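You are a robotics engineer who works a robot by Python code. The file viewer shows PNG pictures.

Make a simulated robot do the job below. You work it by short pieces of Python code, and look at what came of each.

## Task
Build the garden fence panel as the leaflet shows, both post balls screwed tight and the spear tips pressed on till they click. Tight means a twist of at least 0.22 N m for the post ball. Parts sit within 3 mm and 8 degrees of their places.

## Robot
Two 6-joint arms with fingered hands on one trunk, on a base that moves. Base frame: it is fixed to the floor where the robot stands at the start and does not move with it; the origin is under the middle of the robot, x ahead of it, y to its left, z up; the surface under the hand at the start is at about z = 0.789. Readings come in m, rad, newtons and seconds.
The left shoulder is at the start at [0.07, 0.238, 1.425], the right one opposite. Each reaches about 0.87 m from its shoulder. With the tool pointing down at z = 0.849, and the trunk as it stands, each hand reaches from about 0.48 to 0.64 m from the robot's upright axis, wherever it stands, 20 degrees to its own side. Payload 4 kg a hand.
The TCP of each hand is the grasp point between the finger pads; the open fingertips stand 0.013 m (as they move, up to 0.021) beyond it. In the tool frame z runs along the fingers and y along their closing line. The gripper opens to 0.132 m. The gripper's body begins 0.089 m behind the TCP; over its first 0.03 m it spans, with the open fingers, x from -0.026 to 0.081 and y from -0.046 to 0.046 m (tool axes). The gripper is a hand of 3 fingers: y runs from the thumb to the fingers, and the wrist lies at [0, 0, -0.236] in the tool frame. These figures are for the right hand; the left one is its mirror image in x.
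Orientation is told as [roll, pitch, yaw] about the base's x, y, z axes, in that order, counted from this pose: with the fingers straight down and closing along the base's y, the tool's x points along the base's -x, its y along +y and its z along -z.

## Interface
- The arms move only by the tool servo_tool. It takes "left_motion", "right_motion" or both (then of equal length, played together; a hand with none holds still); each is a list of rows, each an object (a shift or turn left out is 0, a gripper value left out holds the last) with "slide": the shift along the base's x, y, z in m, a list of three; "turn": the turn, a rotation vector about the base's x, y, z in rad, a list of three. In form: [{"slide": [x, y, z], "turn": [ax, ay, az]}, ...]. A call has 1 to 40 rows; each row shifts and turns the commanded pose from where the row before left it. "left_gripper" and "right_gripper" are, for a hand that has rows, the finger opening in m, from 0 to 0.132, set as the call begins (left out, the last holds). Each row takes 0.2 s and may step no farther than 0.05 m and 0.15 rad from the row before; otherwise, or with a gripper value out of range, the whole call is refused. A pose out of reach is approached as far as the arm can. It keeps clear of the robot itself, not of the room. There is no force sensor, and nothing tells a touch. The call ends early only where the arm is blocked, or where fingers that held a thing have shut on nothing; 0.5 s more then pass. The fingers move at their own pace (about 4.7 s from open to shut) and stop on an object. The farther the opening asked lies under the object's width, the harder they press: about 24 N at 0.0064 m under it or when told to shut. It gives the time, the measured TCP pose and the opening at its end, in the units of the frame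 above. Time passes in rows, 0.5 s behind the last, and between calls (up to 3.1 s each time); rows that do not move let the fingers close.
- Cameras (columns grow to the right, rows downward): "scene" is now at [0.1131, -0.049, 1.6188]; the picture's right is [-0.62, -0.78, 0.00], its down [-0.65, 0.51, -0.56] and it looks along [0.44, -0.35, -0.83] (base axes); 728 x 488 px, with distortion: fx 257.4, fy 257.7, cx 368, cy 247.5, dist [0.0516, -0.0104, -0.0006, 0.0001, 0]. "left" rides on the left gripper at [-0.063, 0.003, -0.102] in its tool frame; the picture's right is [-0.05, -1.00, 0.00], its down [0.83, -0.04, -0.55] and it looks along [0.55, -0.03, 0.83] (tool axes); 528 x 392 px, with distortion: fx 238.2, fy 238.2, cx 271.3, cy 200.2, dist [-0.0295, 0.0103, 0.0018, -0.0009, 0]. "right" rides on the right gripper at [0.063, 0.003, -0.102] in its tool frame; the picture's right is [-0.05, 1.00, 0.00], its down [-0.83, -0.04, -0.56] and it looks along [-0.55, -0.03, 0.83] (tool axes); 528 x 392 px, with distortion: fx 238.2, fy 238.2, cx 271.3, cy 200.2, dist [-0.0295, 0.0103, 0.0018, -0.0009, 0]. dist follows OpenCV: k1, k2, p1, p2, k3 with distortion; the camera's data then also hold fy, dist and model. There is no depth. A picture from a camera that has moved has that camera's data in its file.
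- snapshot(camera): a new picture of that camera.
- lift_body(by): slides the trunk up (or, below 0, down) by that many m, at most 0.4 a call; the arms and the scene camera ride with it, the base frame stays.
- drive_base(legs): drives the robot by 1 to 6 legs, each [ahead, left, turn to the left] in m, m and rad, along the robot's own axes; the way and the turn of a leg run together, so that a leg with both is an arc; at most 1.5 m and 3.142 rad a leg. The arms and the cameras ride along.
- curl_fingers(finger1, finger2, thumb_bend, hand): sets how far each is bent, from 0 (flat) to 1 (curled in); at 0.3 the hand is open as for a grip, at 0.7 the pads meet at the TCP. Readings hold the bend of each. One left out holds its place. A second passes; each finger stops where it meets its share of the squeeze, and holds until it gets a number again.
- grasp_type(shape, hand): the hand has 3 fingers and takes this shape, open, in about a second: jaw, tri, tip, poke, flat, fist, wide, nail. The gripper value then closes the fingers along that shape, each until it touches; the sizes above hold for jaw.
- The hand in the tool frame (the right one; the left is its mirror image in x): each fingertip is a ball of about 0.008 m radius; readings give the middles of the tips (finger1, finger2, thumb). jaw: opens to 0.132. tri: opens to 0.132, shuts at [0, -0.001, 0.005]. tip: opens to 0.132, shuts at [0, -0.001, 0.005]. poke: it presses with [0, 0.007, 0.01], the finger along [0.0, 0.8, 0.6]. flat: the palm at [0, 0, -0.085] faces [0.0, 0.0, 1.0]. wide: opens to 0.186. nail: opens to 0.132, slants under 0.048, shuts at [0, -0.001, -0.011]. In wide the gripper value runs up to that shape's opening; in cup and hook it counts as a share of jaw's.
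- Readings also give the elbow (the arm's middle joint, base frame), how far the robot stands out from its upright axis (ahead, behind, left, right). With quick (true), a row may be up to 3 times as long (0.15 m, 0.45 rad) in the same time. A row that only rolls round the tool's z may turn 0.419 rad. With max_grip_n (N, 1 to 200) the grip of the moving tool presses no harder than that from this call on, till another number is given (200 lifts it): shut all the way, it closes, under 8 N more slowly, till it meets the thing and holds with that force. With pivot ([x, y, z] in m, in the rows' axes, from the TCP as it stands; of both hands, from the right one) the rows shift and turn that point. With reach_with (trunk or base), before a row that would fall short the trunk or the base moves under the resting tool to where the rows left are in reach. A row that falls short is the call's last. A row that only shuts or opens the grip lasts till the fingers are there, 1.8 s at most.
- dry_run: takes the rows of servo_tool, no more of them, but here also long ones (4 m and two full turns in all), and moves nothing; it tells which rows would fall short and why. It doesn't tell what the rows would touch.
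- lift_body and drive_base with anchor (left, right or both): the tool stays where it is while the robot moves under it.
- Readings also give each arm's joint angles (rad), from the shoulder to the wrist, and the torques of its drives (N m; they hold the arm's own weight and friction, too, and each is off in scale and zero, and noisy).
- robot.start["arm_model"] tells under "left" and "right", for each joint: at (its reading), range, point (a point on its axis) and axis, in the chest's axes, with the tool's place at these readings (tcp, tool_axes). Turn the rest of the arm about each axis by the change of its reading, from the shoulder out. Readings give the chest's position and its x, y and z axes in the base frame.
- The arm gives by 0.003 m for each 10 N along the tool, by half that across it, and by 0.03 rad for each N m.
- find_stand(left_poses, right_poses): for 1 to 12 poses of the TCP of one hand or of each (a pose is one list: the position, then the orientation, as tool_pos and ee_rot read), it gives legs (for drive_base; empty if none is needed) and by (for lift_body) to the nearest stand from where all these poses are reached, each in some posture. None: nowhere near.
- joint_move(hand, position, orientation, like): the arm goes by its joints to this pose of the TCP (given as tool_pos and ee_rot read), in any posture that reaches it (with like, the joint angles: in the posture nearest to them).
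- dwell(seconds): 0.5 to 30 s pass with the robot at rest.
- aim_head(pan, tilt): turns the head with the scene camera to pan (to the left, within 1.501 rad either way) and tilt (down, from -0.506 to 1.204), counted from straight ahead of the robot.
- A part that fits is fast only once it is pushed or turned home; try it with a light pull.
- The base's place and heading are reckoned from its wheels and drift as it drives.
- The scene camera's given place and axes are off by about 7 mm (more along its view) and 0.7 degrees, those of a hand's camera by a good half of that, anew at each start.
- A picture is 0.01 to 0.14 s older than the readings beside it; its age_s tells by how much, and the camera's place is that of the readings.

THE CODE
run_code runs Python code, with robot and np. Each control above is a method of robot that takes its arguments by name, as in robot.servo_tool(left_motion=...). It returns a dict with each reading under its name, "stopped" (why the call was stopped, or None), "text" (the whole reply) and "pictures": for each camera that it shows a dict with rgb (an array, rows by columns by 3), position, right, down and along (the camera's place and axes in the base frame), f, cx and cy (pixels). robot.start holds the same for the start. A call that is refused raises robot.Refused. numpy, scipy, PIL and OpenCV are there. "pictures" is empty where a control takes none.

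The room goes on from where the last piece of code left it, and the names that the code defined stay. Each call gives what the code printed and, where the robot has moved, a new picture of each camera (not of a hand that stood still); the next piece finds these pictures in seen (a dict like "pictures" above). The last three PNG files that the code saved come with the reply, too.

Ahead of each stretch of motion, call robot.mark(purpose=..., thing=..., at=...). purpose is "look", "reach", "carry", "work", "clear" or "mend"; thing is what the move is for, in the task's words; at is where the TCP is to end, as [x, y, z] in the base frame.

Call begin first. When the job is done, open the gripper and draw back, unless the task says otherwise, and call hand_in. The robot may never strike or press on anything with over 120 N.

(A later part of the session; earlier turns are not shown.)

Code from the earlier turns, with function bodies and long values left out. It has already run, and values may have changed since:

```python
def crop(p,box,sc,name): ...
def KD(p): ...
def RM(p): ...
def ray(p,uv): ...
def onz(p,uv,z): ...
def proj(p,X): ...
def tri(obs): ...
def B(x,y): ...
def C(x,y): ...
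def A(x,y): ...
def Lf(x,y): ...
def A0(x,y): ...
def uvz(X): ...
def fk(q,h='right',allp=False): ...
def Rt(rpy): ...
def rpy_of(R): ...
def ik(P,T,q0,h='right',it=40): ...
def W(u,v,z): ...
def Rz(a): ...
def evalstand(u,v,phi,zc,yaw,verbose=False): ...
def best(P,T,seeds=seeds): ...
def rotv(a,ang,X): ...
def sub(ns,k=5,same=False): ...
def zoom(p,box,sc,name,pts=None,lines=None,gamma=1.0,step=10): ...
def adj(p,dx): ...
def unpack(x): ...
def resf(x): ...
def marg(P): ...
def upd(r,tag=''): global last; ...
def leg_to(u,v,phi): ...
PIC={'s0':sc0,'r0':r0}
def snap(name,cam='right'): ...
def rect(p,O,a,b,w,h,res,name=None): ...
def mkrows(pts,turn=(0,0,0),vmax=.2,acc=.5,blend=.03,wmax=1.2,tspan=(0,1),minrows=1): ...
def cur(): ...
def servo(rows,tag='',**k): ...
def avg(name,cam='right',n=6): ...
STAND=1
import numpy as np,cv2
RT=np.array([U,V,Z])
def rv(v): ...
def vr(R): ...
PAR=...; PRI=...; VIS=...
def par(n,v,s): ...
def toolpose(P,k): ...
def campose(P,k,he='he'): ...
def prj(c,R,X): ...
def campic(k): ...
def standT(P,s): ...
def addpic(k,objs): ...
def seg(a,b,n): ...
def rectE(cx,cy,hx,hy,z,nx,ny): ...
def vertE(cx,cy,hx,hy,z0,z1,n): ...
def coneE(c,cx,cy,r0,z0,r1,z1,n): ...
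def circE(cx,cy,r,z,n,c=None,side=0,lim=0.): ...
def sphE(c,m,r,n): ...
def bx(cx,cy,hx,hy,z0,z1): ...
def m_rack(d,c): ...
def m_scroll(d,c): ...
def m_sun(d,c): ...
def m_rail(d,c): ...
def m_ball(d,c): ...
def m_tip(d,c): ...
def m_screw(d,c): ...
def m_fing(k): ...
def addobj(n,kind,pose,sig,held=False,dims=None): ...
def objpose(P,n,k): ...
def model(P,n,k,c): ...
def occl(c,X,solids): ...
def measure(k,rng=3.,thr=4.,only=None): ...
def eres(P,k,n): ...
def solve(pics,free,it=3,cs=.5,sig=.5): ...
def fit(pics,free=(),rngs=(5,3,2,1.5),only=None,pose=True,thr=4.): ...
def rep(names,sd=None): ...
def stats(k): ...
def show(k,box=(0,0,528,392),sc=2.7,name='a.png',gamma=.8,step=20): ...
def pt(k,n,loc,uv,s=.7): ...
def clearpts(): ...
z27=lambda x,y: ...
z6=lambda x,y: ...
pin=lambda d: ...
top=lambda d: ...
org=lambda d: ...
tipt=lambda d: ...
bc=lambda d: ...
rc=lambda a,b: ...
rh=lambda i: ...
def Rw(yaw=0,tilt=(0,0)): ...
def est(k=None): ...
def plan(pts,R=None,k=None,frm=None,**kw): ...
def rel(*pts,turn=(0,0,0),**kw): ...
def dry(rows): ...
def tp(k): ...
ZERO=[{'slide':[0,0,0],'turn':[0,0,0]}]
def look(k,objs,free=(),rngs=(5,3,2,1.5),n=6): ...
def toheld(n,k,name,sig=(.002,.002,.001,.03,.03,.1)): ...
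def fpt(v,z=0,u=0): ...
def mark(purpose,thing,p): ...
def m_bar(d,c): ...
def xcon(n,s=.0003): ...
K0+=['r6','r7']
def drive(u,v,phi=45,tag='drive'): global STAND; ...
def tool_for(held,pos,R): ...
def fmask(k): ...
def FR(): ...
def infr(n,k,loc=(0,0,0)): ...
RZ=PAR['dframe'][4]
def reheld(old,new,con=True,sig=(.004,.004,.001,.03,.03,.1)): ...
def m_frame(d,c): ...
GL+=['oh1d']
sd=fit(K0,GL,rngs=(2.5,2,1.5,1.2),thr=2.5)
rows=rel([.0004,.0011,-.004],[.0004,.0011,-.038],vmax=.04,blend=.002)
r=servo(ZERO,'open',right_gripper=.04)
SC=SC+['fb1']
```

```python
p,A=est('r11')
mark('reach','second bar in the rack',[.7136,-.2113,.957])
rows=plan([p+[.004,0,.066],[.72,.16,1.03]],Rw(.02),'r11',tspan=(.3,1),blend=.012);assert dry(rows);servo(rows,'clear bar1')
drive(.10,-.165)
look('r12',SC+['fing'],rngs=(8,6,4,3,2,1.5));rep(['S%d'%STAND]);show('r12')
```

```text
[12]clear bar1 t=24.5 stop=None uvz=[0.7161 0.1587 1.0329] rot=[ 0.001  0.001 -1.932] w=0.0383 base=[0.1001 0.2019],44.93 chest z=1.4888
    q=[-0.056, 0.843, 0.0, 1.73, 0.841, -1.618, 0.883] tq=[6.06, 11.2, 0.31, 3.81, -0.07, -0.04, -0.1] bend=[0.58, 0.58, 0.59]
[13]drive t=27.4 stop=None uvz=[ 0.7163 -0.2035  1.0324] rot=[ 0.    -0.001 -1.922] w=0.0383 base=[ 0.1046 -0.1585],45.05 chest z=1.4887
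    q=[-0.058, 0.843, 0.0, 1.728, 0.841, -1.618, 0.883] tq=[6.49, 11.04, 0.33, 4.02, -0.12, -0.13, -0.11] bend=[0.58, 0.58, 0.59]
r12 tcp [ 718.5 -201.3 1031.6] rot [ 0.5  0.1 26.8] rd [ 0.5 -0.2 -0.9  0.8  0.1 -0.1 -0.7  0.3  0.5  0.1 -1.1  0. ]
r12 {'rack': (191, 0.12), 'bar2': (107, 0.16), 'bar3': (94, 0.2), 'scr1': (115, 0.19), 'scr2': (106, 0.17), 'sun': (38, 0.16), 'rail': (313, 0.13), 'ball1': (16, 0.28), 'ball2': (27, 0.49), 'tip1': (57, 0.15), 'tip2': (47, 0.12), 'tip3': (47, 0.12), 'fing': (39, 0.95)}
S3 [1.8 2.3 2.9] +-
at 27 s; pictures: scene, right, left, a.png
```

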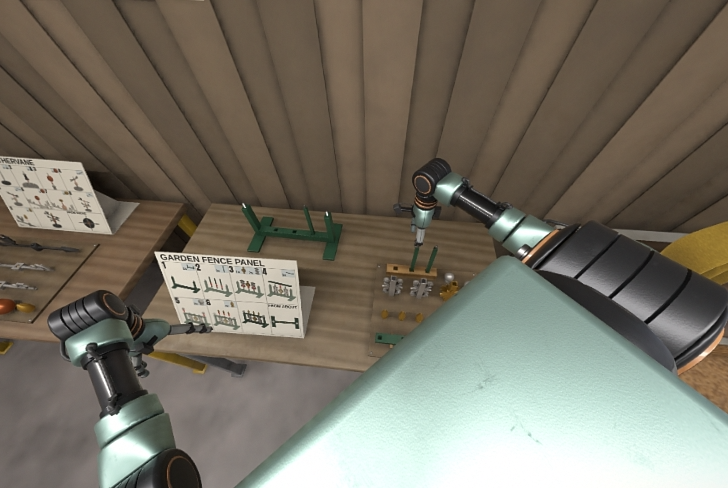

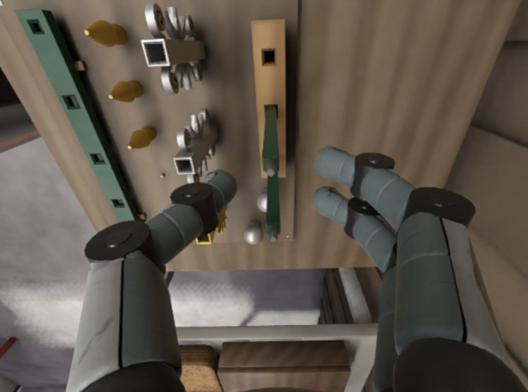

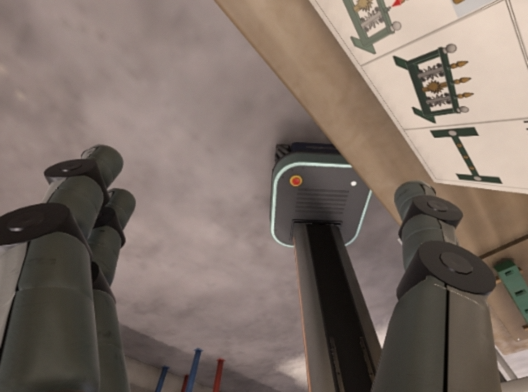

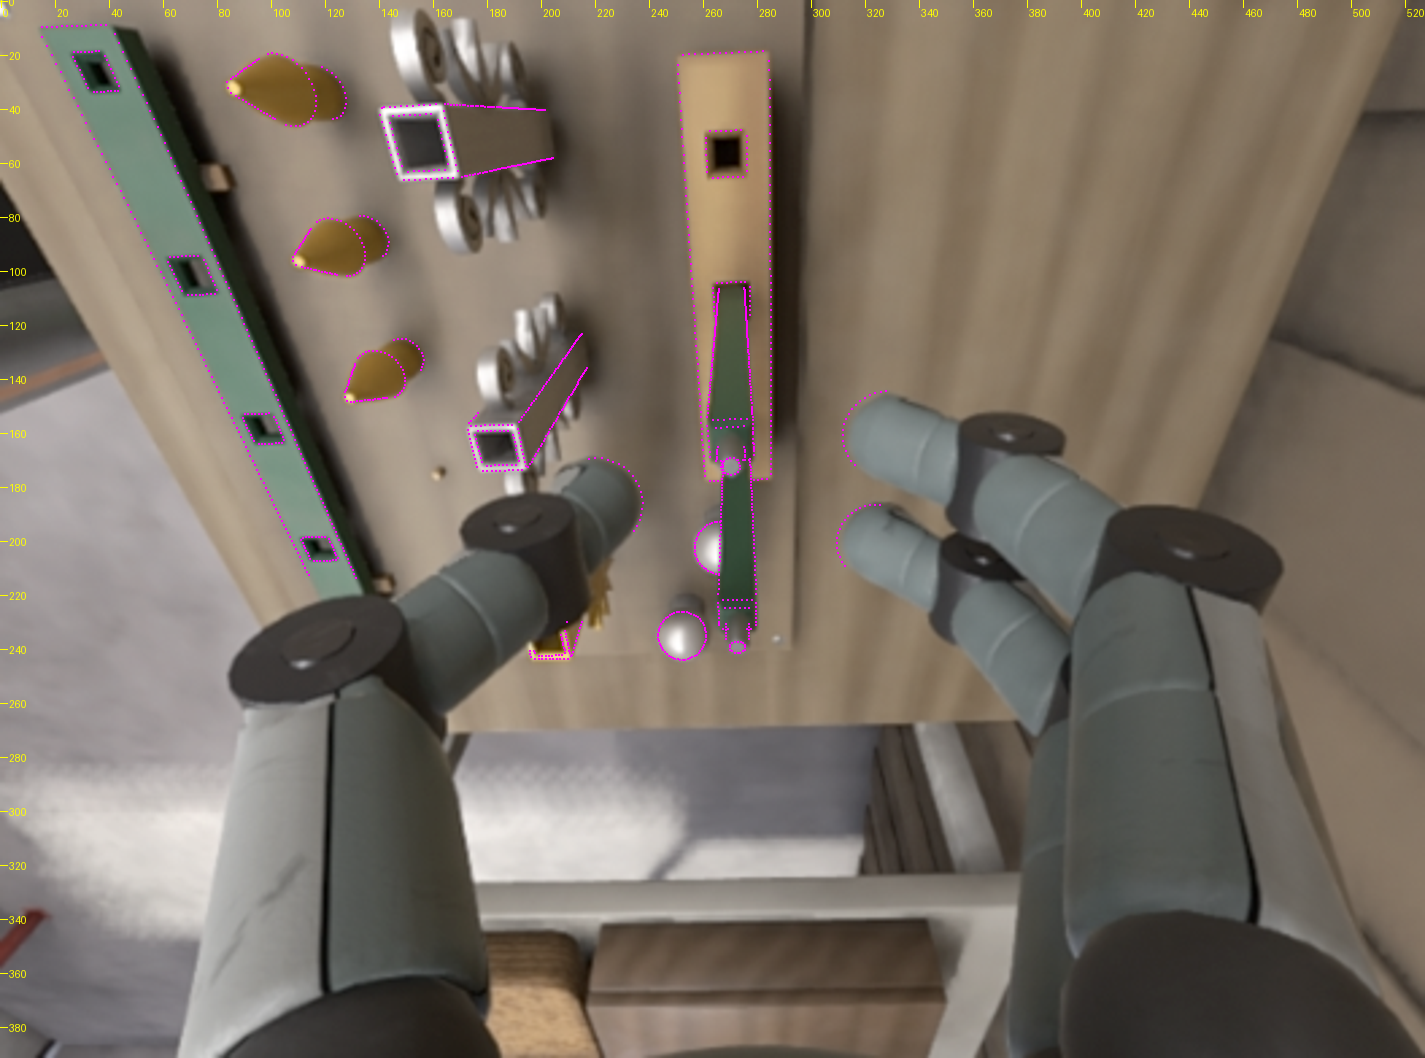

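```python
b=PAR['obar2'];g=np.array([b[0]-.0022,b[1],.957])
rows=plan([g+[0,0,.045],g],Rw(.022),'r12',vmax=.12);assert dry(rows)
servo(rows,'down bar2',right_gripper=.026)
look('r13',SC+['fing'],rngs=(3,2,1.5));e=est('r13')[0]-g;print(e*1000)
if np.abs(e[:2]).max()<.0013:
    r=servo(ZERO,'grip bar2',right_gripper=0.005);print(r['right_fingertips'])
    SC.remove('bar2');toheld('bar2','r13','h2',(.001,.001,.0005,.03,.03,.1));xcon('h2')
    look('r14',SC+['h2'],['oh2']);show('r14',(200,70,360,260),6)
```

```text
[14]down bar2 t=28.8 stop=None uvz=[ 0.7131 -0.2111  0.9558] rot=[-0.002 -0.003 -1.922] w=0.0251 base=[ 0.1045 -0.1584],45.05 chest z=1.4891
    q=[-0.07, 0.7, 0.0, 1.555, 0.7, -1.487, 0.754] tq=[5.5, 10.0, 0.44, 4.8, -0.14, 0.04, -0.01] bend=[0.62, 0.62, 0.62]
r13 tcp [ 714.7 -209.8  955.2] rot [ 0.4  1.8 26.5] rd [ 0.3 -0.3 -0.7  1.9 -0.1  0.2 -0.3  0.4 -0.3  1.5  0.5 -0.2]
r13 {'rack': (168, 0.12), 'bar2': (142, 0.13), 'bar3': (86, 0.21), 'scr1': (140, 0.37), 'scr2': (111, 0.22), 'sun': (86, 0.29), 'rail': (217, 0.11), 'ball1': (26, 0.13), 'ball2': (26, 0.43), 'tip1': (40, 0.2), 'tip2': (58, 0.16), 'tip3': (68, 0.14), 'fing': (51, 0.46)}
[ 0.4229  1.4037 -1.7958]
at 29 s; pictures: scene, right
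```

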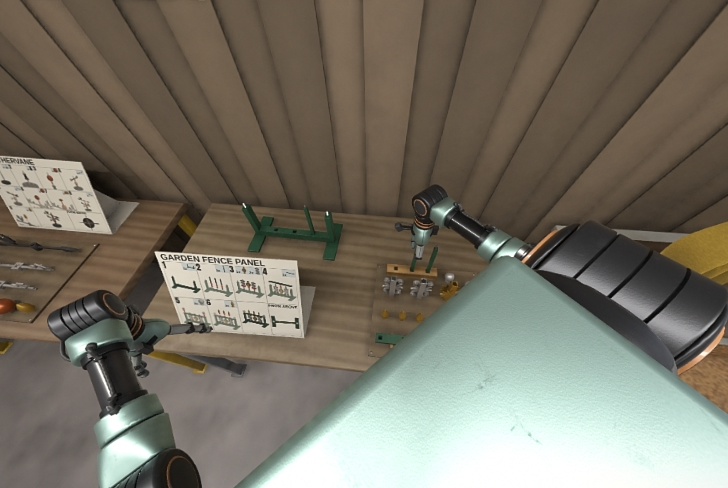

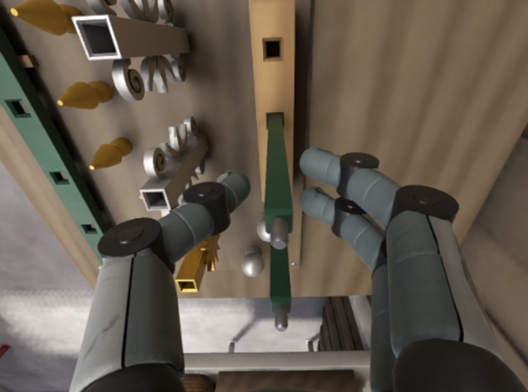

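```python
def grip(e,w,tag,n=4,**k):
    r=servo([{'slide':(-RT.T@np.array(e,float)).tolist(),'turn':[0,0,0]}]+ZERO*n,tag,right_gripper=w,**k);print(r['right_fingertips']);return r
grip([e[0],e[1],0],.005,'grip bar2')
SC.remove('bar2');avg('r14');addpic('r14',SC);fit(['r14'],rngs=(3,2,1.5));toheld('bar2','r14','h2',(.001,.001,.0005,.03,.03,.1));xcon('h2');VIS['r14'].append('h2')
sd=fit(['r14'],['oh2']);tp('r14');rep(['oh2'],sd);show('r14',(200,70,360,260),6)
```

```text
[15]grip bar2 t=30.3 stop=None uvz=[ 0.7121 -0.2125  0.9563] rot=[ 0.    -0.003 -1.922] w=0.0061 base=[ 0.1045 -0.1584],45.05 chest z=1.4891
    q=[-0.077, 0.703, 0.0, 1.56, 0.703, -1.485, 0.759] tq=[6.13, 10.23, 0.31, 4.67, -0.03, -0.05, -0.07] bend=[0.71, 0.67, 0.69]
[[0.0121, 0.0053, 0.0045], [-0.0123, 0.0123, 0.0053], [-0.0002, -0.0092, 0.0029]]
oh2 [   2.3   -0.5 -166.1   -0.7   -1.1   13.3] +- 
r14 tcp [ 714.2 -210.7  955.8] rot [ 0.2  0.2 26.6] rd [ 0.2  0.1 -0.6  1.8  0.2 -0.  -0.3 -0.2  0.4 -0.   0.4 -0. ]
oh2 [   2.1    0.7 -165.2    4.1    9.7  -59.5] +- [0.1 0.8 0.3 4.5 0.8 9.5]
at 30 s; pictures: scene, right, a.png
```

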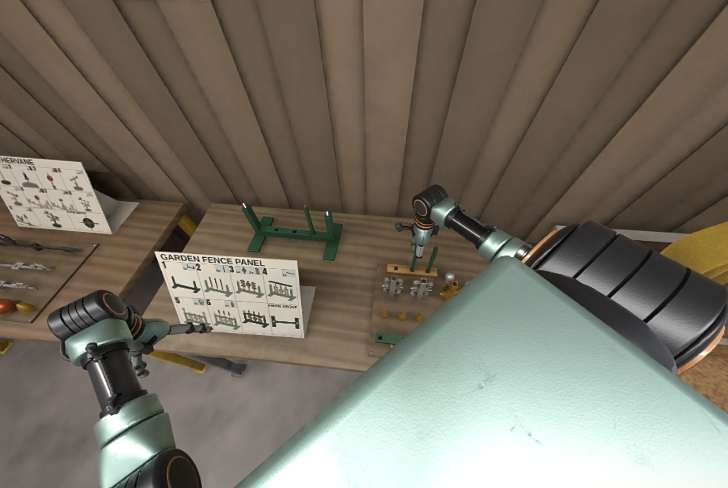

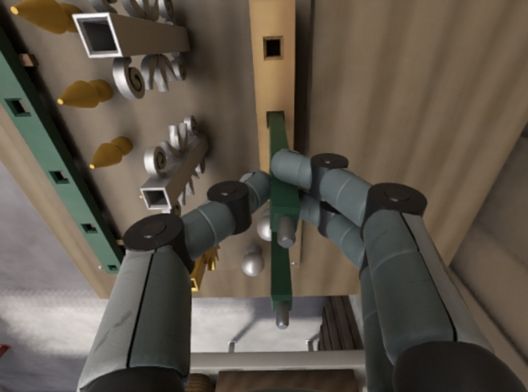

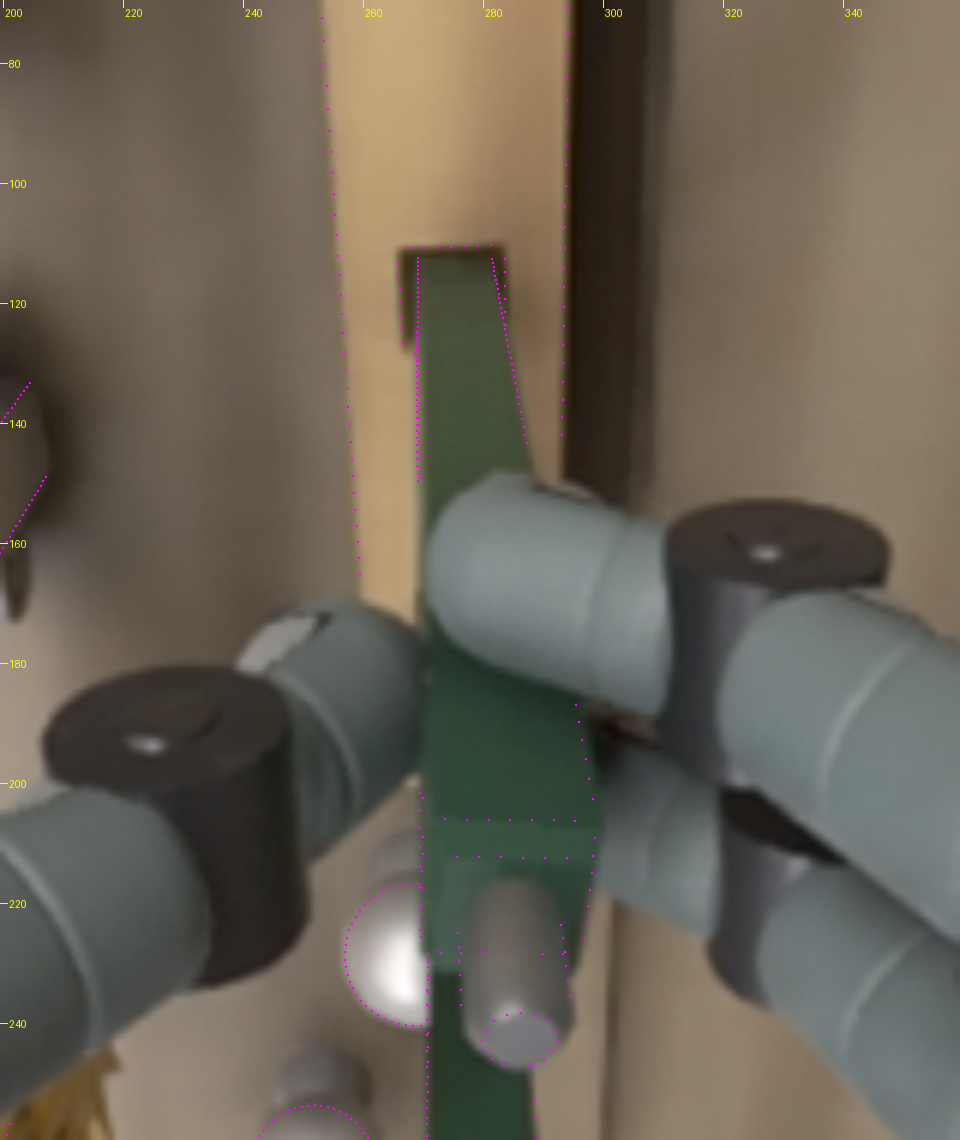

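```python
mark('carry','second bar to the middle hole of the frame',fpt(0,.17))
rows=rel([.0003,0,.05],[.03,.04,.066],turn=(0,0,0),vmax=.12,blend=.012)
assert dry(rows);r=servo(rows,'lift bar2');print(r['right_fingertips'])
PAR['oh2'][2]=-.1661
reheld('h2','h2b',sig=(.004,.004,.0005,.03,.03,.2));xcon('h2b',.001)
look('r15',SC+['h2b'],['oh2b']);show('r15',(200,70,360,260),6)
```

```text
[16]lift bar2 t=32.0 stop=None uvz=[ 0.7428 -0.1719  1.0239] rot=[-0.002 -0.003 -1.922] w=0.0069 base=[ 0.1045 -0.1584],45.05 chest z=1.4891
    q=[0.11, 0.693, 0.0, 1.581, 0.693, -1.688, 0.771] tq=[7.76, 10.24, 0.47, 5.45, -0.12, 0.1, -0.09] bend=[0.7, 0.67, 0.69]
[[0.0128, 0.0087, 0.0037], [-0.0123, 0.0123, 0.0053], [-0.0002, -0.0092, 0.0023]]
r15 tcp [ 743.6 -170.5 1023. ] rot [-0.9  1.3 26.8] rd [-0.1 -0.4 -1.1  1.2 -0.3 -0.3  0.1  0.5  1.5  0.3  1.1  0.3]
r15 {'rack': (157, 0.15), 'bar3': (102, 0.23), 'scr1': (132, 0.18), 'scr2': (117, 0.26), 'sun': (1, 0.12), 'rail': (325, 0.13), 'ball1': (10, 1.01), 'ball2': (10, 0.89), 'tip1': (56, 0.15), 'tip2': (52, 0.11), 'tip3': (46, 0.08), 'sw2': (10, 0.25), 'h2b': (148, 0.31)}
oh2b [  -1.     3.9 -166.1   15.1   29.  -180.3] +- [ 0.1  1.   0.4  5.7  1.2 10. ]
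at 32 s; pictures: scene, right, a.png
```

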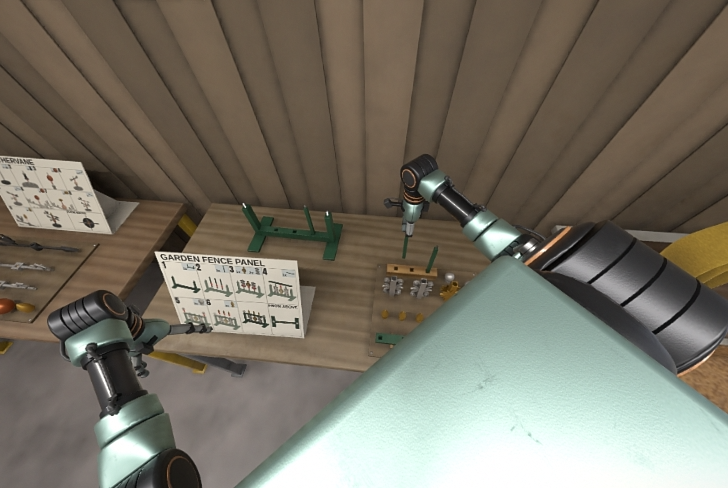

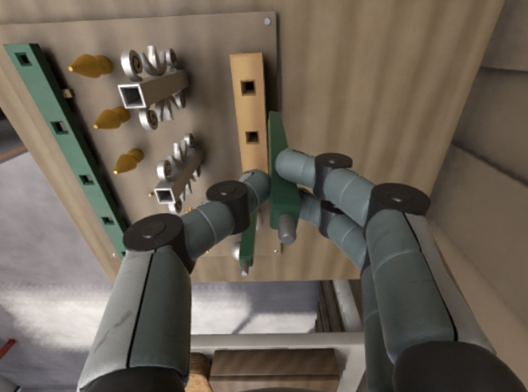

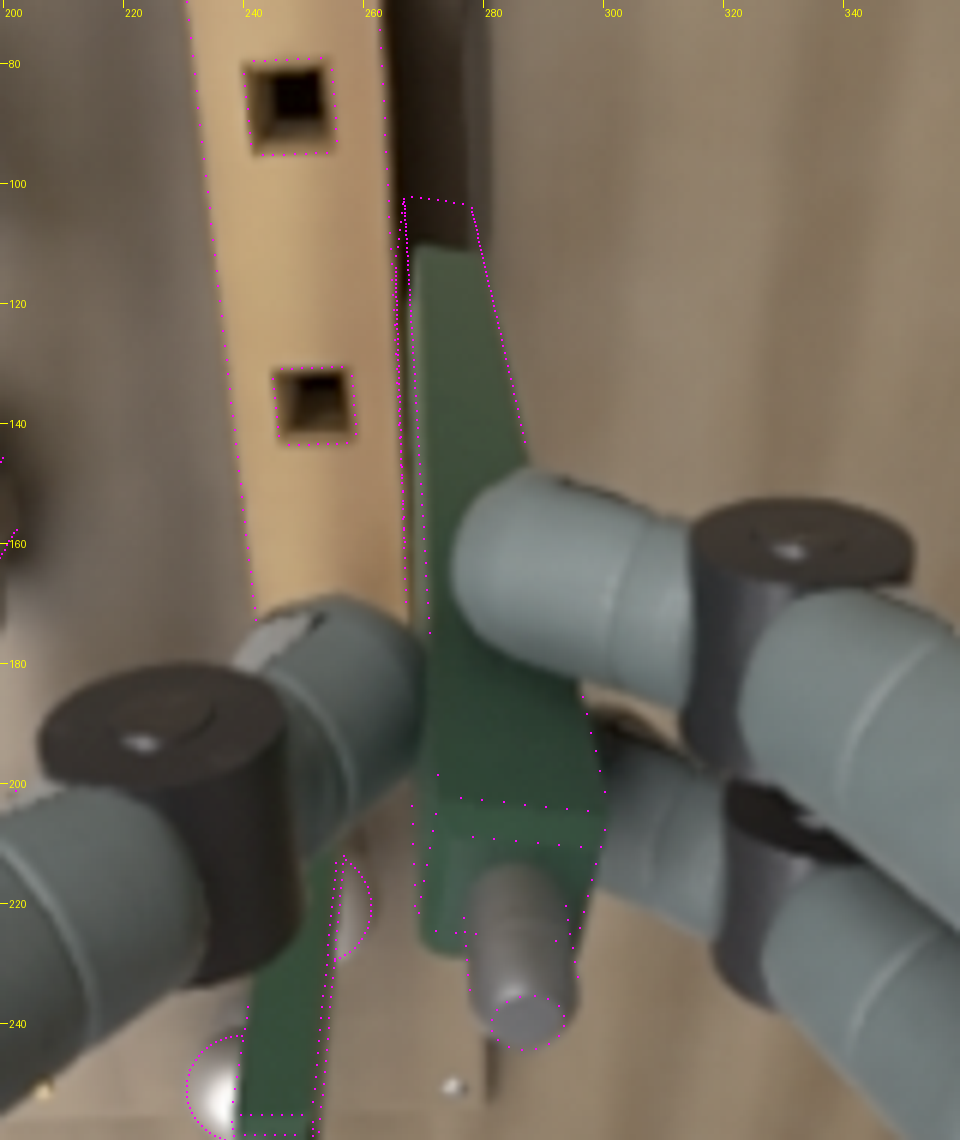

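```python
addobj('h2b','bar',[-.001,-.0045,-.1661,-.028,.029,-.18],[.004,.004,.0005,.03,.03,.2],True)
sd=fit(['r15'],['oh2b'],rngs=(3,2,1.5));rep(['oh2b'],sd);stats('r15')
drive(.10,.275)
reheld('h2b','h2c',sig=(.004,.004,.0005,.03,.03,.2));xcon('h2c',.001)
look('r16',SC+['h2c'],['oh2c'],rngs=(6,4,3,2,1.5));rep(['S%d'%STAND]);show('r16',(200,0,420,280),4.4)
```

```text
oh2b [  -1.    -4.4 -165.9  -26.6   25.1 -219.2] +- [0.1 0.2 0.4 1.7 0.9 8.4]
r15 {'rack': (153, 0.14), 'bar3': (102, 0.24), 'scr1': (132, 0.18), 'scr2': (117, 0.27), 'sun': (1, 0.12), 'rail': (325, 0.13), 'ball1': (11, 0.99), 'ball2': (9, 1.06), 'tip1': (56, 0.16), 'tip2': (52, 0.11), 'tip3': (46, 0.07), 'sw2': (10, 0.26), 'h2b': (153, 0.35)}
[17]drive t=35.2 stop=None uvz=[0.7329 0.2578 1.0234] rot=[-0.002 -0.003 -1.916] w=0.0054 base=[0.0936 0.2561],45.68 chest z=1.4888
    q=[0.11, 0.693, 0.0, 1.581, 0.693, -1.688, 0.771] tq=[7.61, 10.72, 0.31, 5.49, 0.0, 0.03, -0.02] bend=[0.69, 0.67, 0.69]
r16 tcp [ 735.   258.8 1022.9] rot [-2.4  0.6 34.4] rd [ 0.2  0.3 -0.6  0.4 -0.7  0.7 -0.2 -0.4  0.6 -0.3  0.8 -0.7]
r16 {'frame': (144, 0.11), 'rack': (89, 0.19), 'bar3': (109, 0.11), 'scr1': (66, 0.46), 'scr2': (81, 0.3), 'sun': (37, 0.45), 'ball1': (19, 0.21), 'ball2': (22, 0.73), 'tip3': (7, 0.16), 'sw2': (3, 0.69), 'fb1': (42, 0.06), 'h2c': (153, 0.1)}
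oh2c [   1.6   -6.5 -166.6  -44.3    5.4 -283.8] +- [0.1 0.2 0.3 1.6 0.7 6.3]
S4 [2.  0.8 3.1] +-
at 35 s; pictures: scene, right, left, a.png
```

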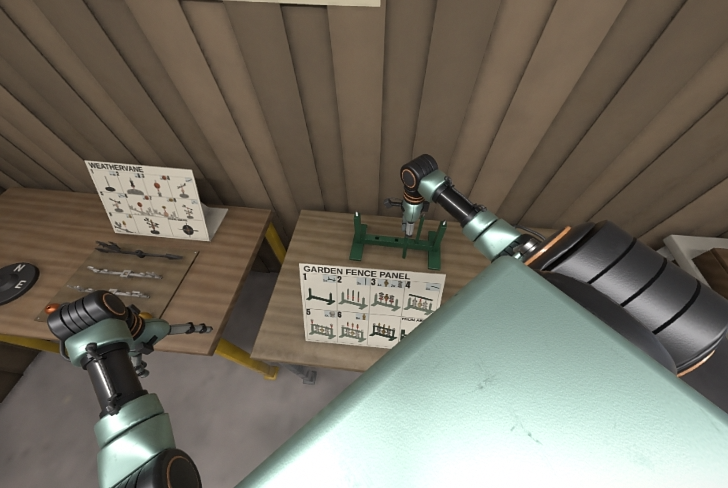

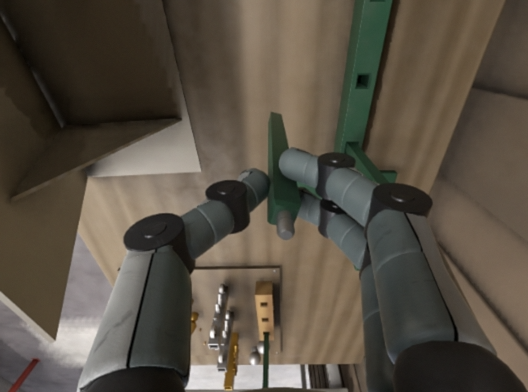

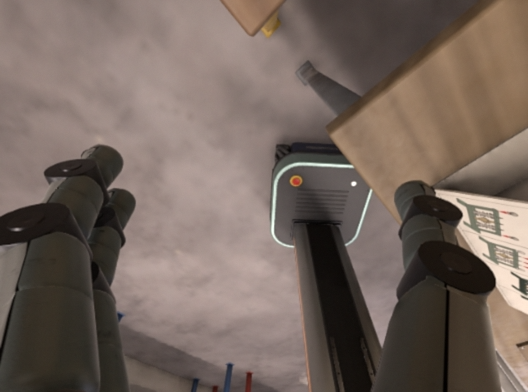

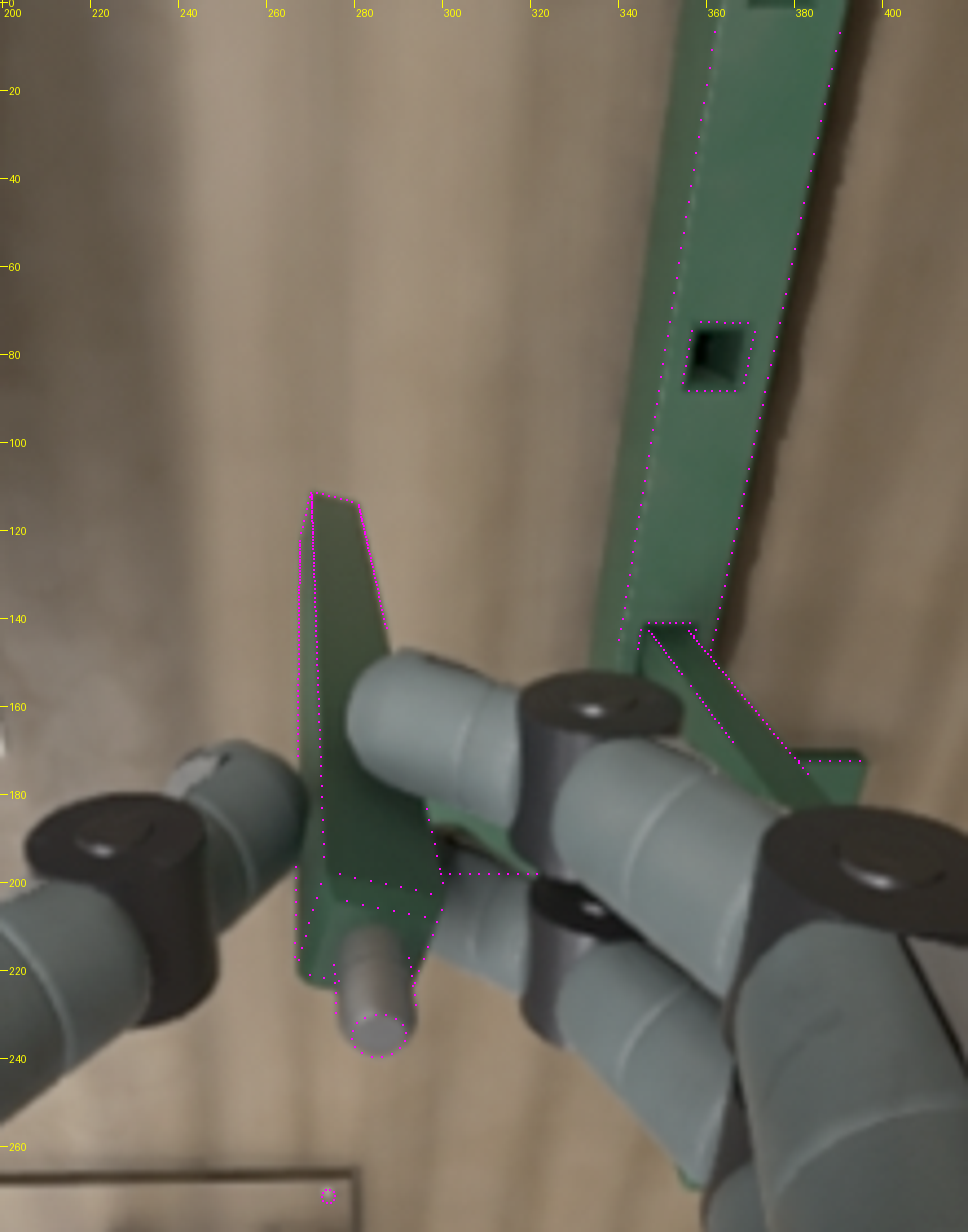

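```python
p,R=tool_for('h2c',fpt(0,RZ+.008),FR())
rows=plan([p+[0,0,.018],p],R,'r16',vmax=.12);assert dry(rows);r=servo(rows,'hover hM');print(r['right_fingertips'])
reheld('h2c','h2d',con=False,sig=(.004,.004,.0004,.03,.03,.2));PRI['oh2d'][0][2]=-.1663
look('r17',SC+['h2d'],['oh2d']);x,a=infr('h2d','r17');show('r17',(180,0,400,300),4.2)
```

```text
[18]hover hM t=37.1 stop=None uvz=[0.8347 0.2824 1.0007] rot=[ 0.011  0.043 -1.665] w=0.0054 base=[0.0937 0.256 ],45.68 chest z=1.4889
    q=[0.517, 0.576, 0.0, 0.962, 0.534, -1.536, 0.201] tq=[11.79, 8.95, 0.17, 4.81, -0.18, 0.1, -0.04] bend=[0.68, 0.68, 0.69]
[[0.0116, 0.0105, 0.0052], [-0.0116, 0.0117, 0.0057], [-0.0007, -0.0115, 0.0042]]
r17 tcp [ 837.4  281.9 1001.8] rot [ 45.5  -4.3 281.1] rd [ 0.4 -0.8  1.3  0.6  0.4 -0.6 -0.5  1.1  0.5 -0.  -0.2  0.6]
r17 {'frame': (300, 0.23), 'scr1': (9, 0.57), 'rail': (181, 0.09), 'tip1': (49, 0.24), 'tip2': (47, 0.33), 'tip3': (43, 0.26), 'fb1': (109, 0.22), 'h2d': (50, 0.74)}
oh2d [  -1.2   -0.5 -166.3  -15.5   32.7 -135.9] +- [ 0.2  0.3  0.4  2.1  1.5 24.1]
h2d r17 in frame mm [-2.7  3.5 46. ] rot [ 25.6  29.1 149.3]
at 37 s; pictures: scene, right, a.png
```

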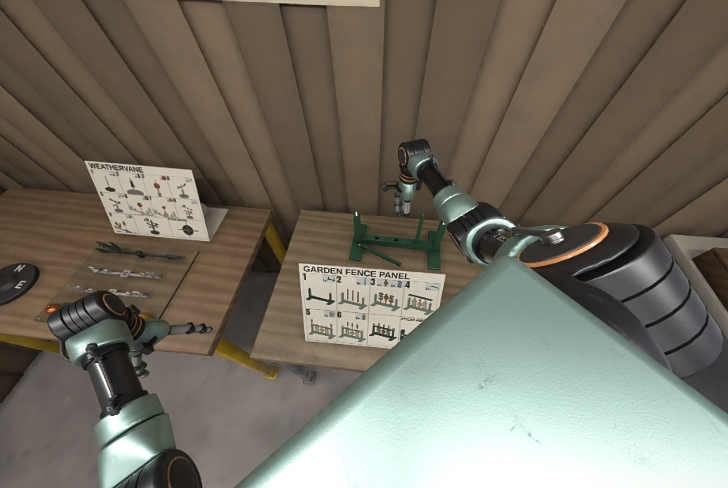

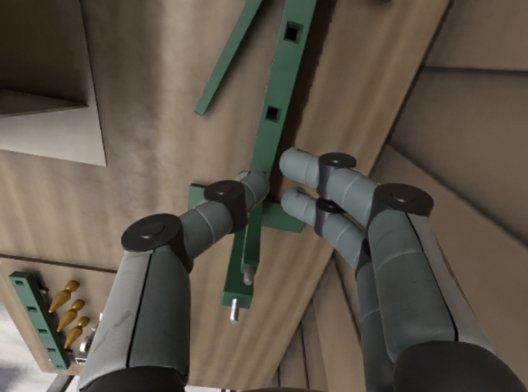

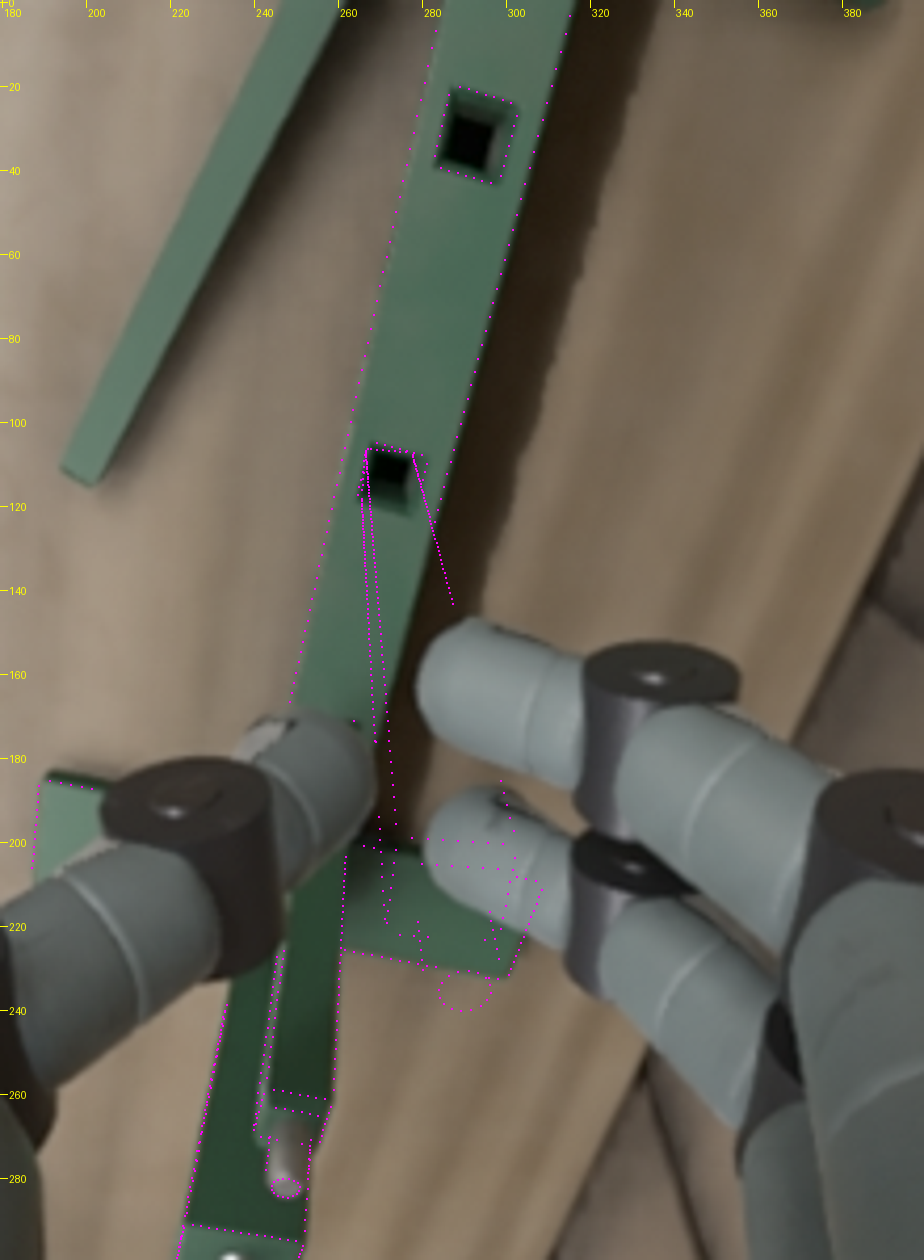

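```python
VIS['r17'].remove('h2d');fit(['r17'],rngs=(2,1.5));tp('r17')
avg('s17','scene',8)
zoom(PIC['s17'],(335,195,460,280),11,'a.png',gamma=.8)
c=campic('r17')
print(onz(c,(198,113),.799),onz(c,(250,0),.801))
zoom(PIC['r17'],(150,0,420,150),5,'b.png',gamma=.8)
```

```text
r17 tcp [ 837.4  281.9 1001.8] rot [ 45.4  -4.3 281.1] rd [ 0.4 -0.8  1.4  0.6  0.4 -0.6 -0.5  1.1  0.5 -0.  -0.2  0.6]
[0.7492 0.259  0.799 ] [0.7907 0.3834 0.801 ]
at 37 s; pictures: a.png, b.png
```

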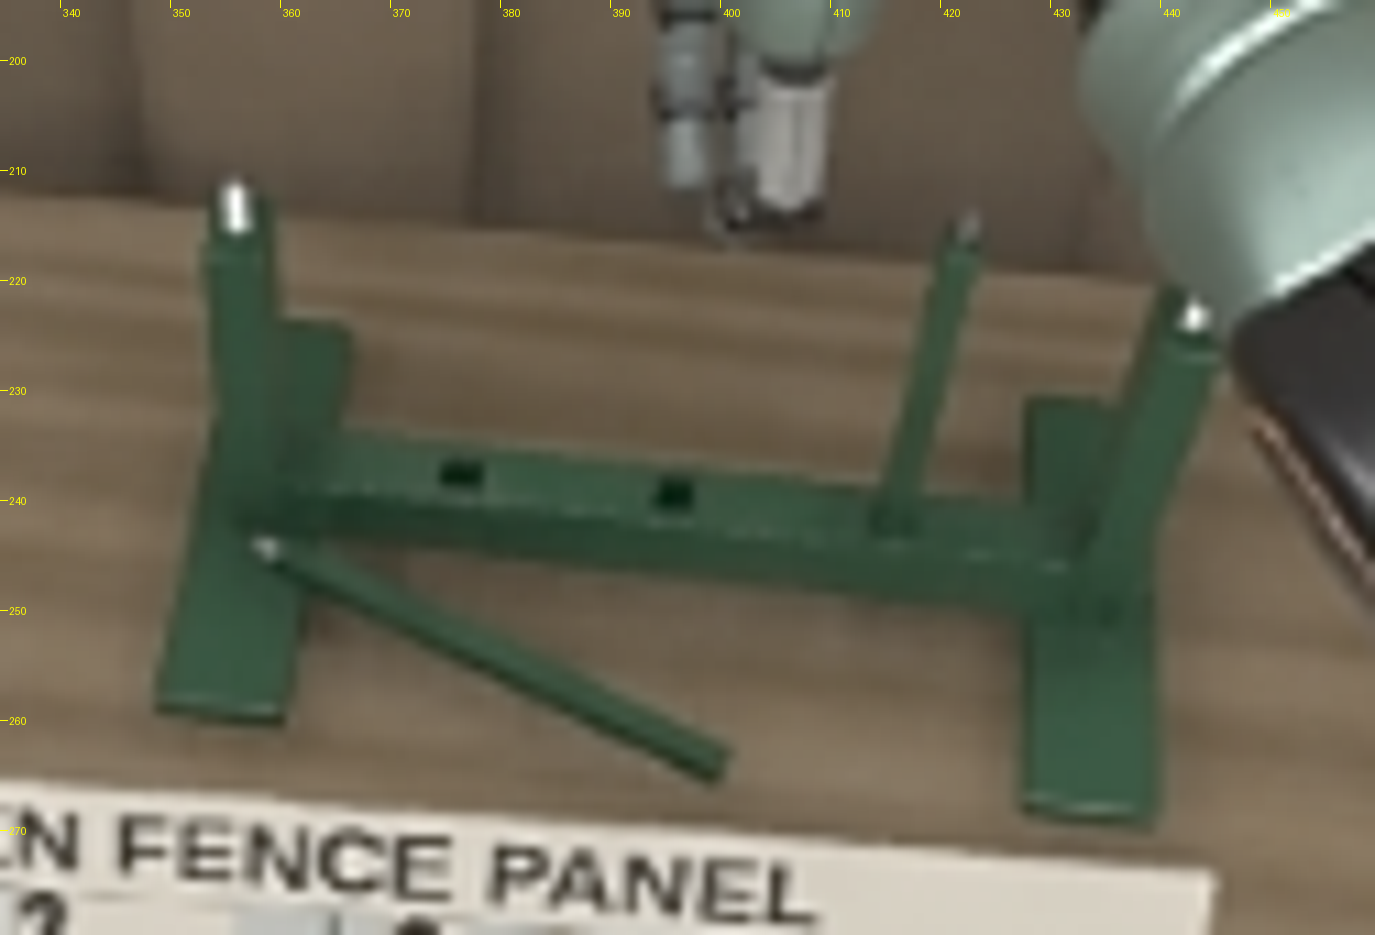

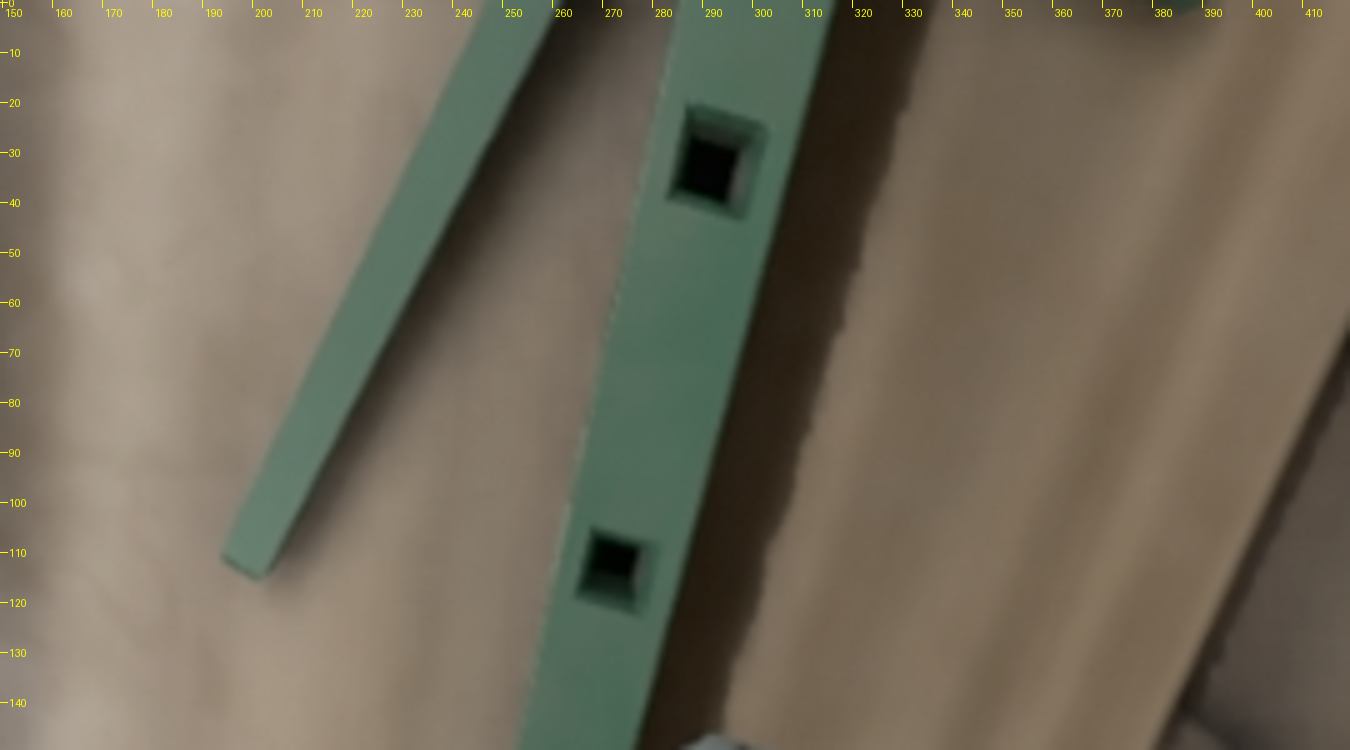

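```python
# knuckle places in the tool frame
def toolcam(k):
    q=campic(k);a,A=toolpose(PAR,k);q['position']=A.T@(q['position']-a)
    for n in('right','down','along'):q[n]=A.T@q[n]
    return q
c=toolcam('r5');c2=dict(c);c2['position']=c['position']+[.024,0,0]
print('k2',tri([(c,z27(975,434)),(c2,z27(955,555))]))
def onx(c,uv,x):
    o,d=ray(c,uv);return o+d*(x-o[0])/d[0]
for x_ in(.021,.023):
    print('w29 f1 k2',onx(c,z27(975,434),x_),'rim',onx(c,z27(1033,440),x_),'k1',onx(c,z27(1162,540),x_),'rim',onx(c,z27(1250,560),x_))
    print('w29 th k2',onx(c,z27(542,518),x_-.011),'k1',onx(c,z27(340,636),x_-.011),'rim',onx(c,z27(255,665),x_-.011))
    print('shut f1 k1',onx(c,z27(1065,527),x_),onx(c,z27(1146,545),x_))
c=campic('r16');o,d=ray(c,(55.5,340))
for v in(.135,.14,.145,.15):print(o+d*(v-o[1])/d[1])
print('leaf br',onz(campic('r2'),z27(1178,297),.789),'base back',onz(campic('r2'),z27(968,475),.789),onz(campic('r8'),z27(473,331),.789))
zoom(PIC['r16'],(0,0,260,392),3.2,'a.png',gamma=.7,step=20)
zoom(PIC['s3'],(380,110,620,290),6,'b.png',step=20)
```

```text
k2 (array([ 0.0175,  0.0388, -0.0078]), [array([0.3, 0. ]), array([-0.3, -0. ])])
w29 f1 k2 [ 0.021   0.0357 -0.0154] rim [ 0.021   0.0433 -0.0181] k1 [ 0.021   0.0474 -0.0451] rim [ 0.021   0.0545 -0.0493]
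w29 th k2 [ 0.01   -0.0316 -0.0172] k1 [ 0.01   -0.0505 -0.0442] rim [ 0.01   -0.0585 -0.0491]
shut f1 k1 [ 0.021   0.0379 -0.0418] [ 0.021   0.0451 -0.0459]
w29 f1 k2 [ 0.023   0.034  -0.0198] rim [ 0.023   0.0413 -0.0224] k1 [ 0.023   0.0451 -0.048 ] rim [ 0.023   0.0519 -0.052 ]
w29 th k2 [ 0.012  -0.0304 -0.0206] k1 [ 0.012  -0.0486 -0.0466] rim [ 0.012  -0.0562 -0.0512]
shut f1 k1 [ 0.023   0.0361 -0.0448] [ 0.023   0.043  -0.0488]
[0.5687 0.135  1.0377]
[0.5731 0.14   1.0402]
[0.5776 0.145  1.0426]
[0.582 0.15  1.045]
leaf br [0.4288 0.1385 0.789 ] base back [0.6187 0.1441 0.789 ] [0.6212 0.1508 0.789 ]
at 37 s; pictures: a.png, b.png
```

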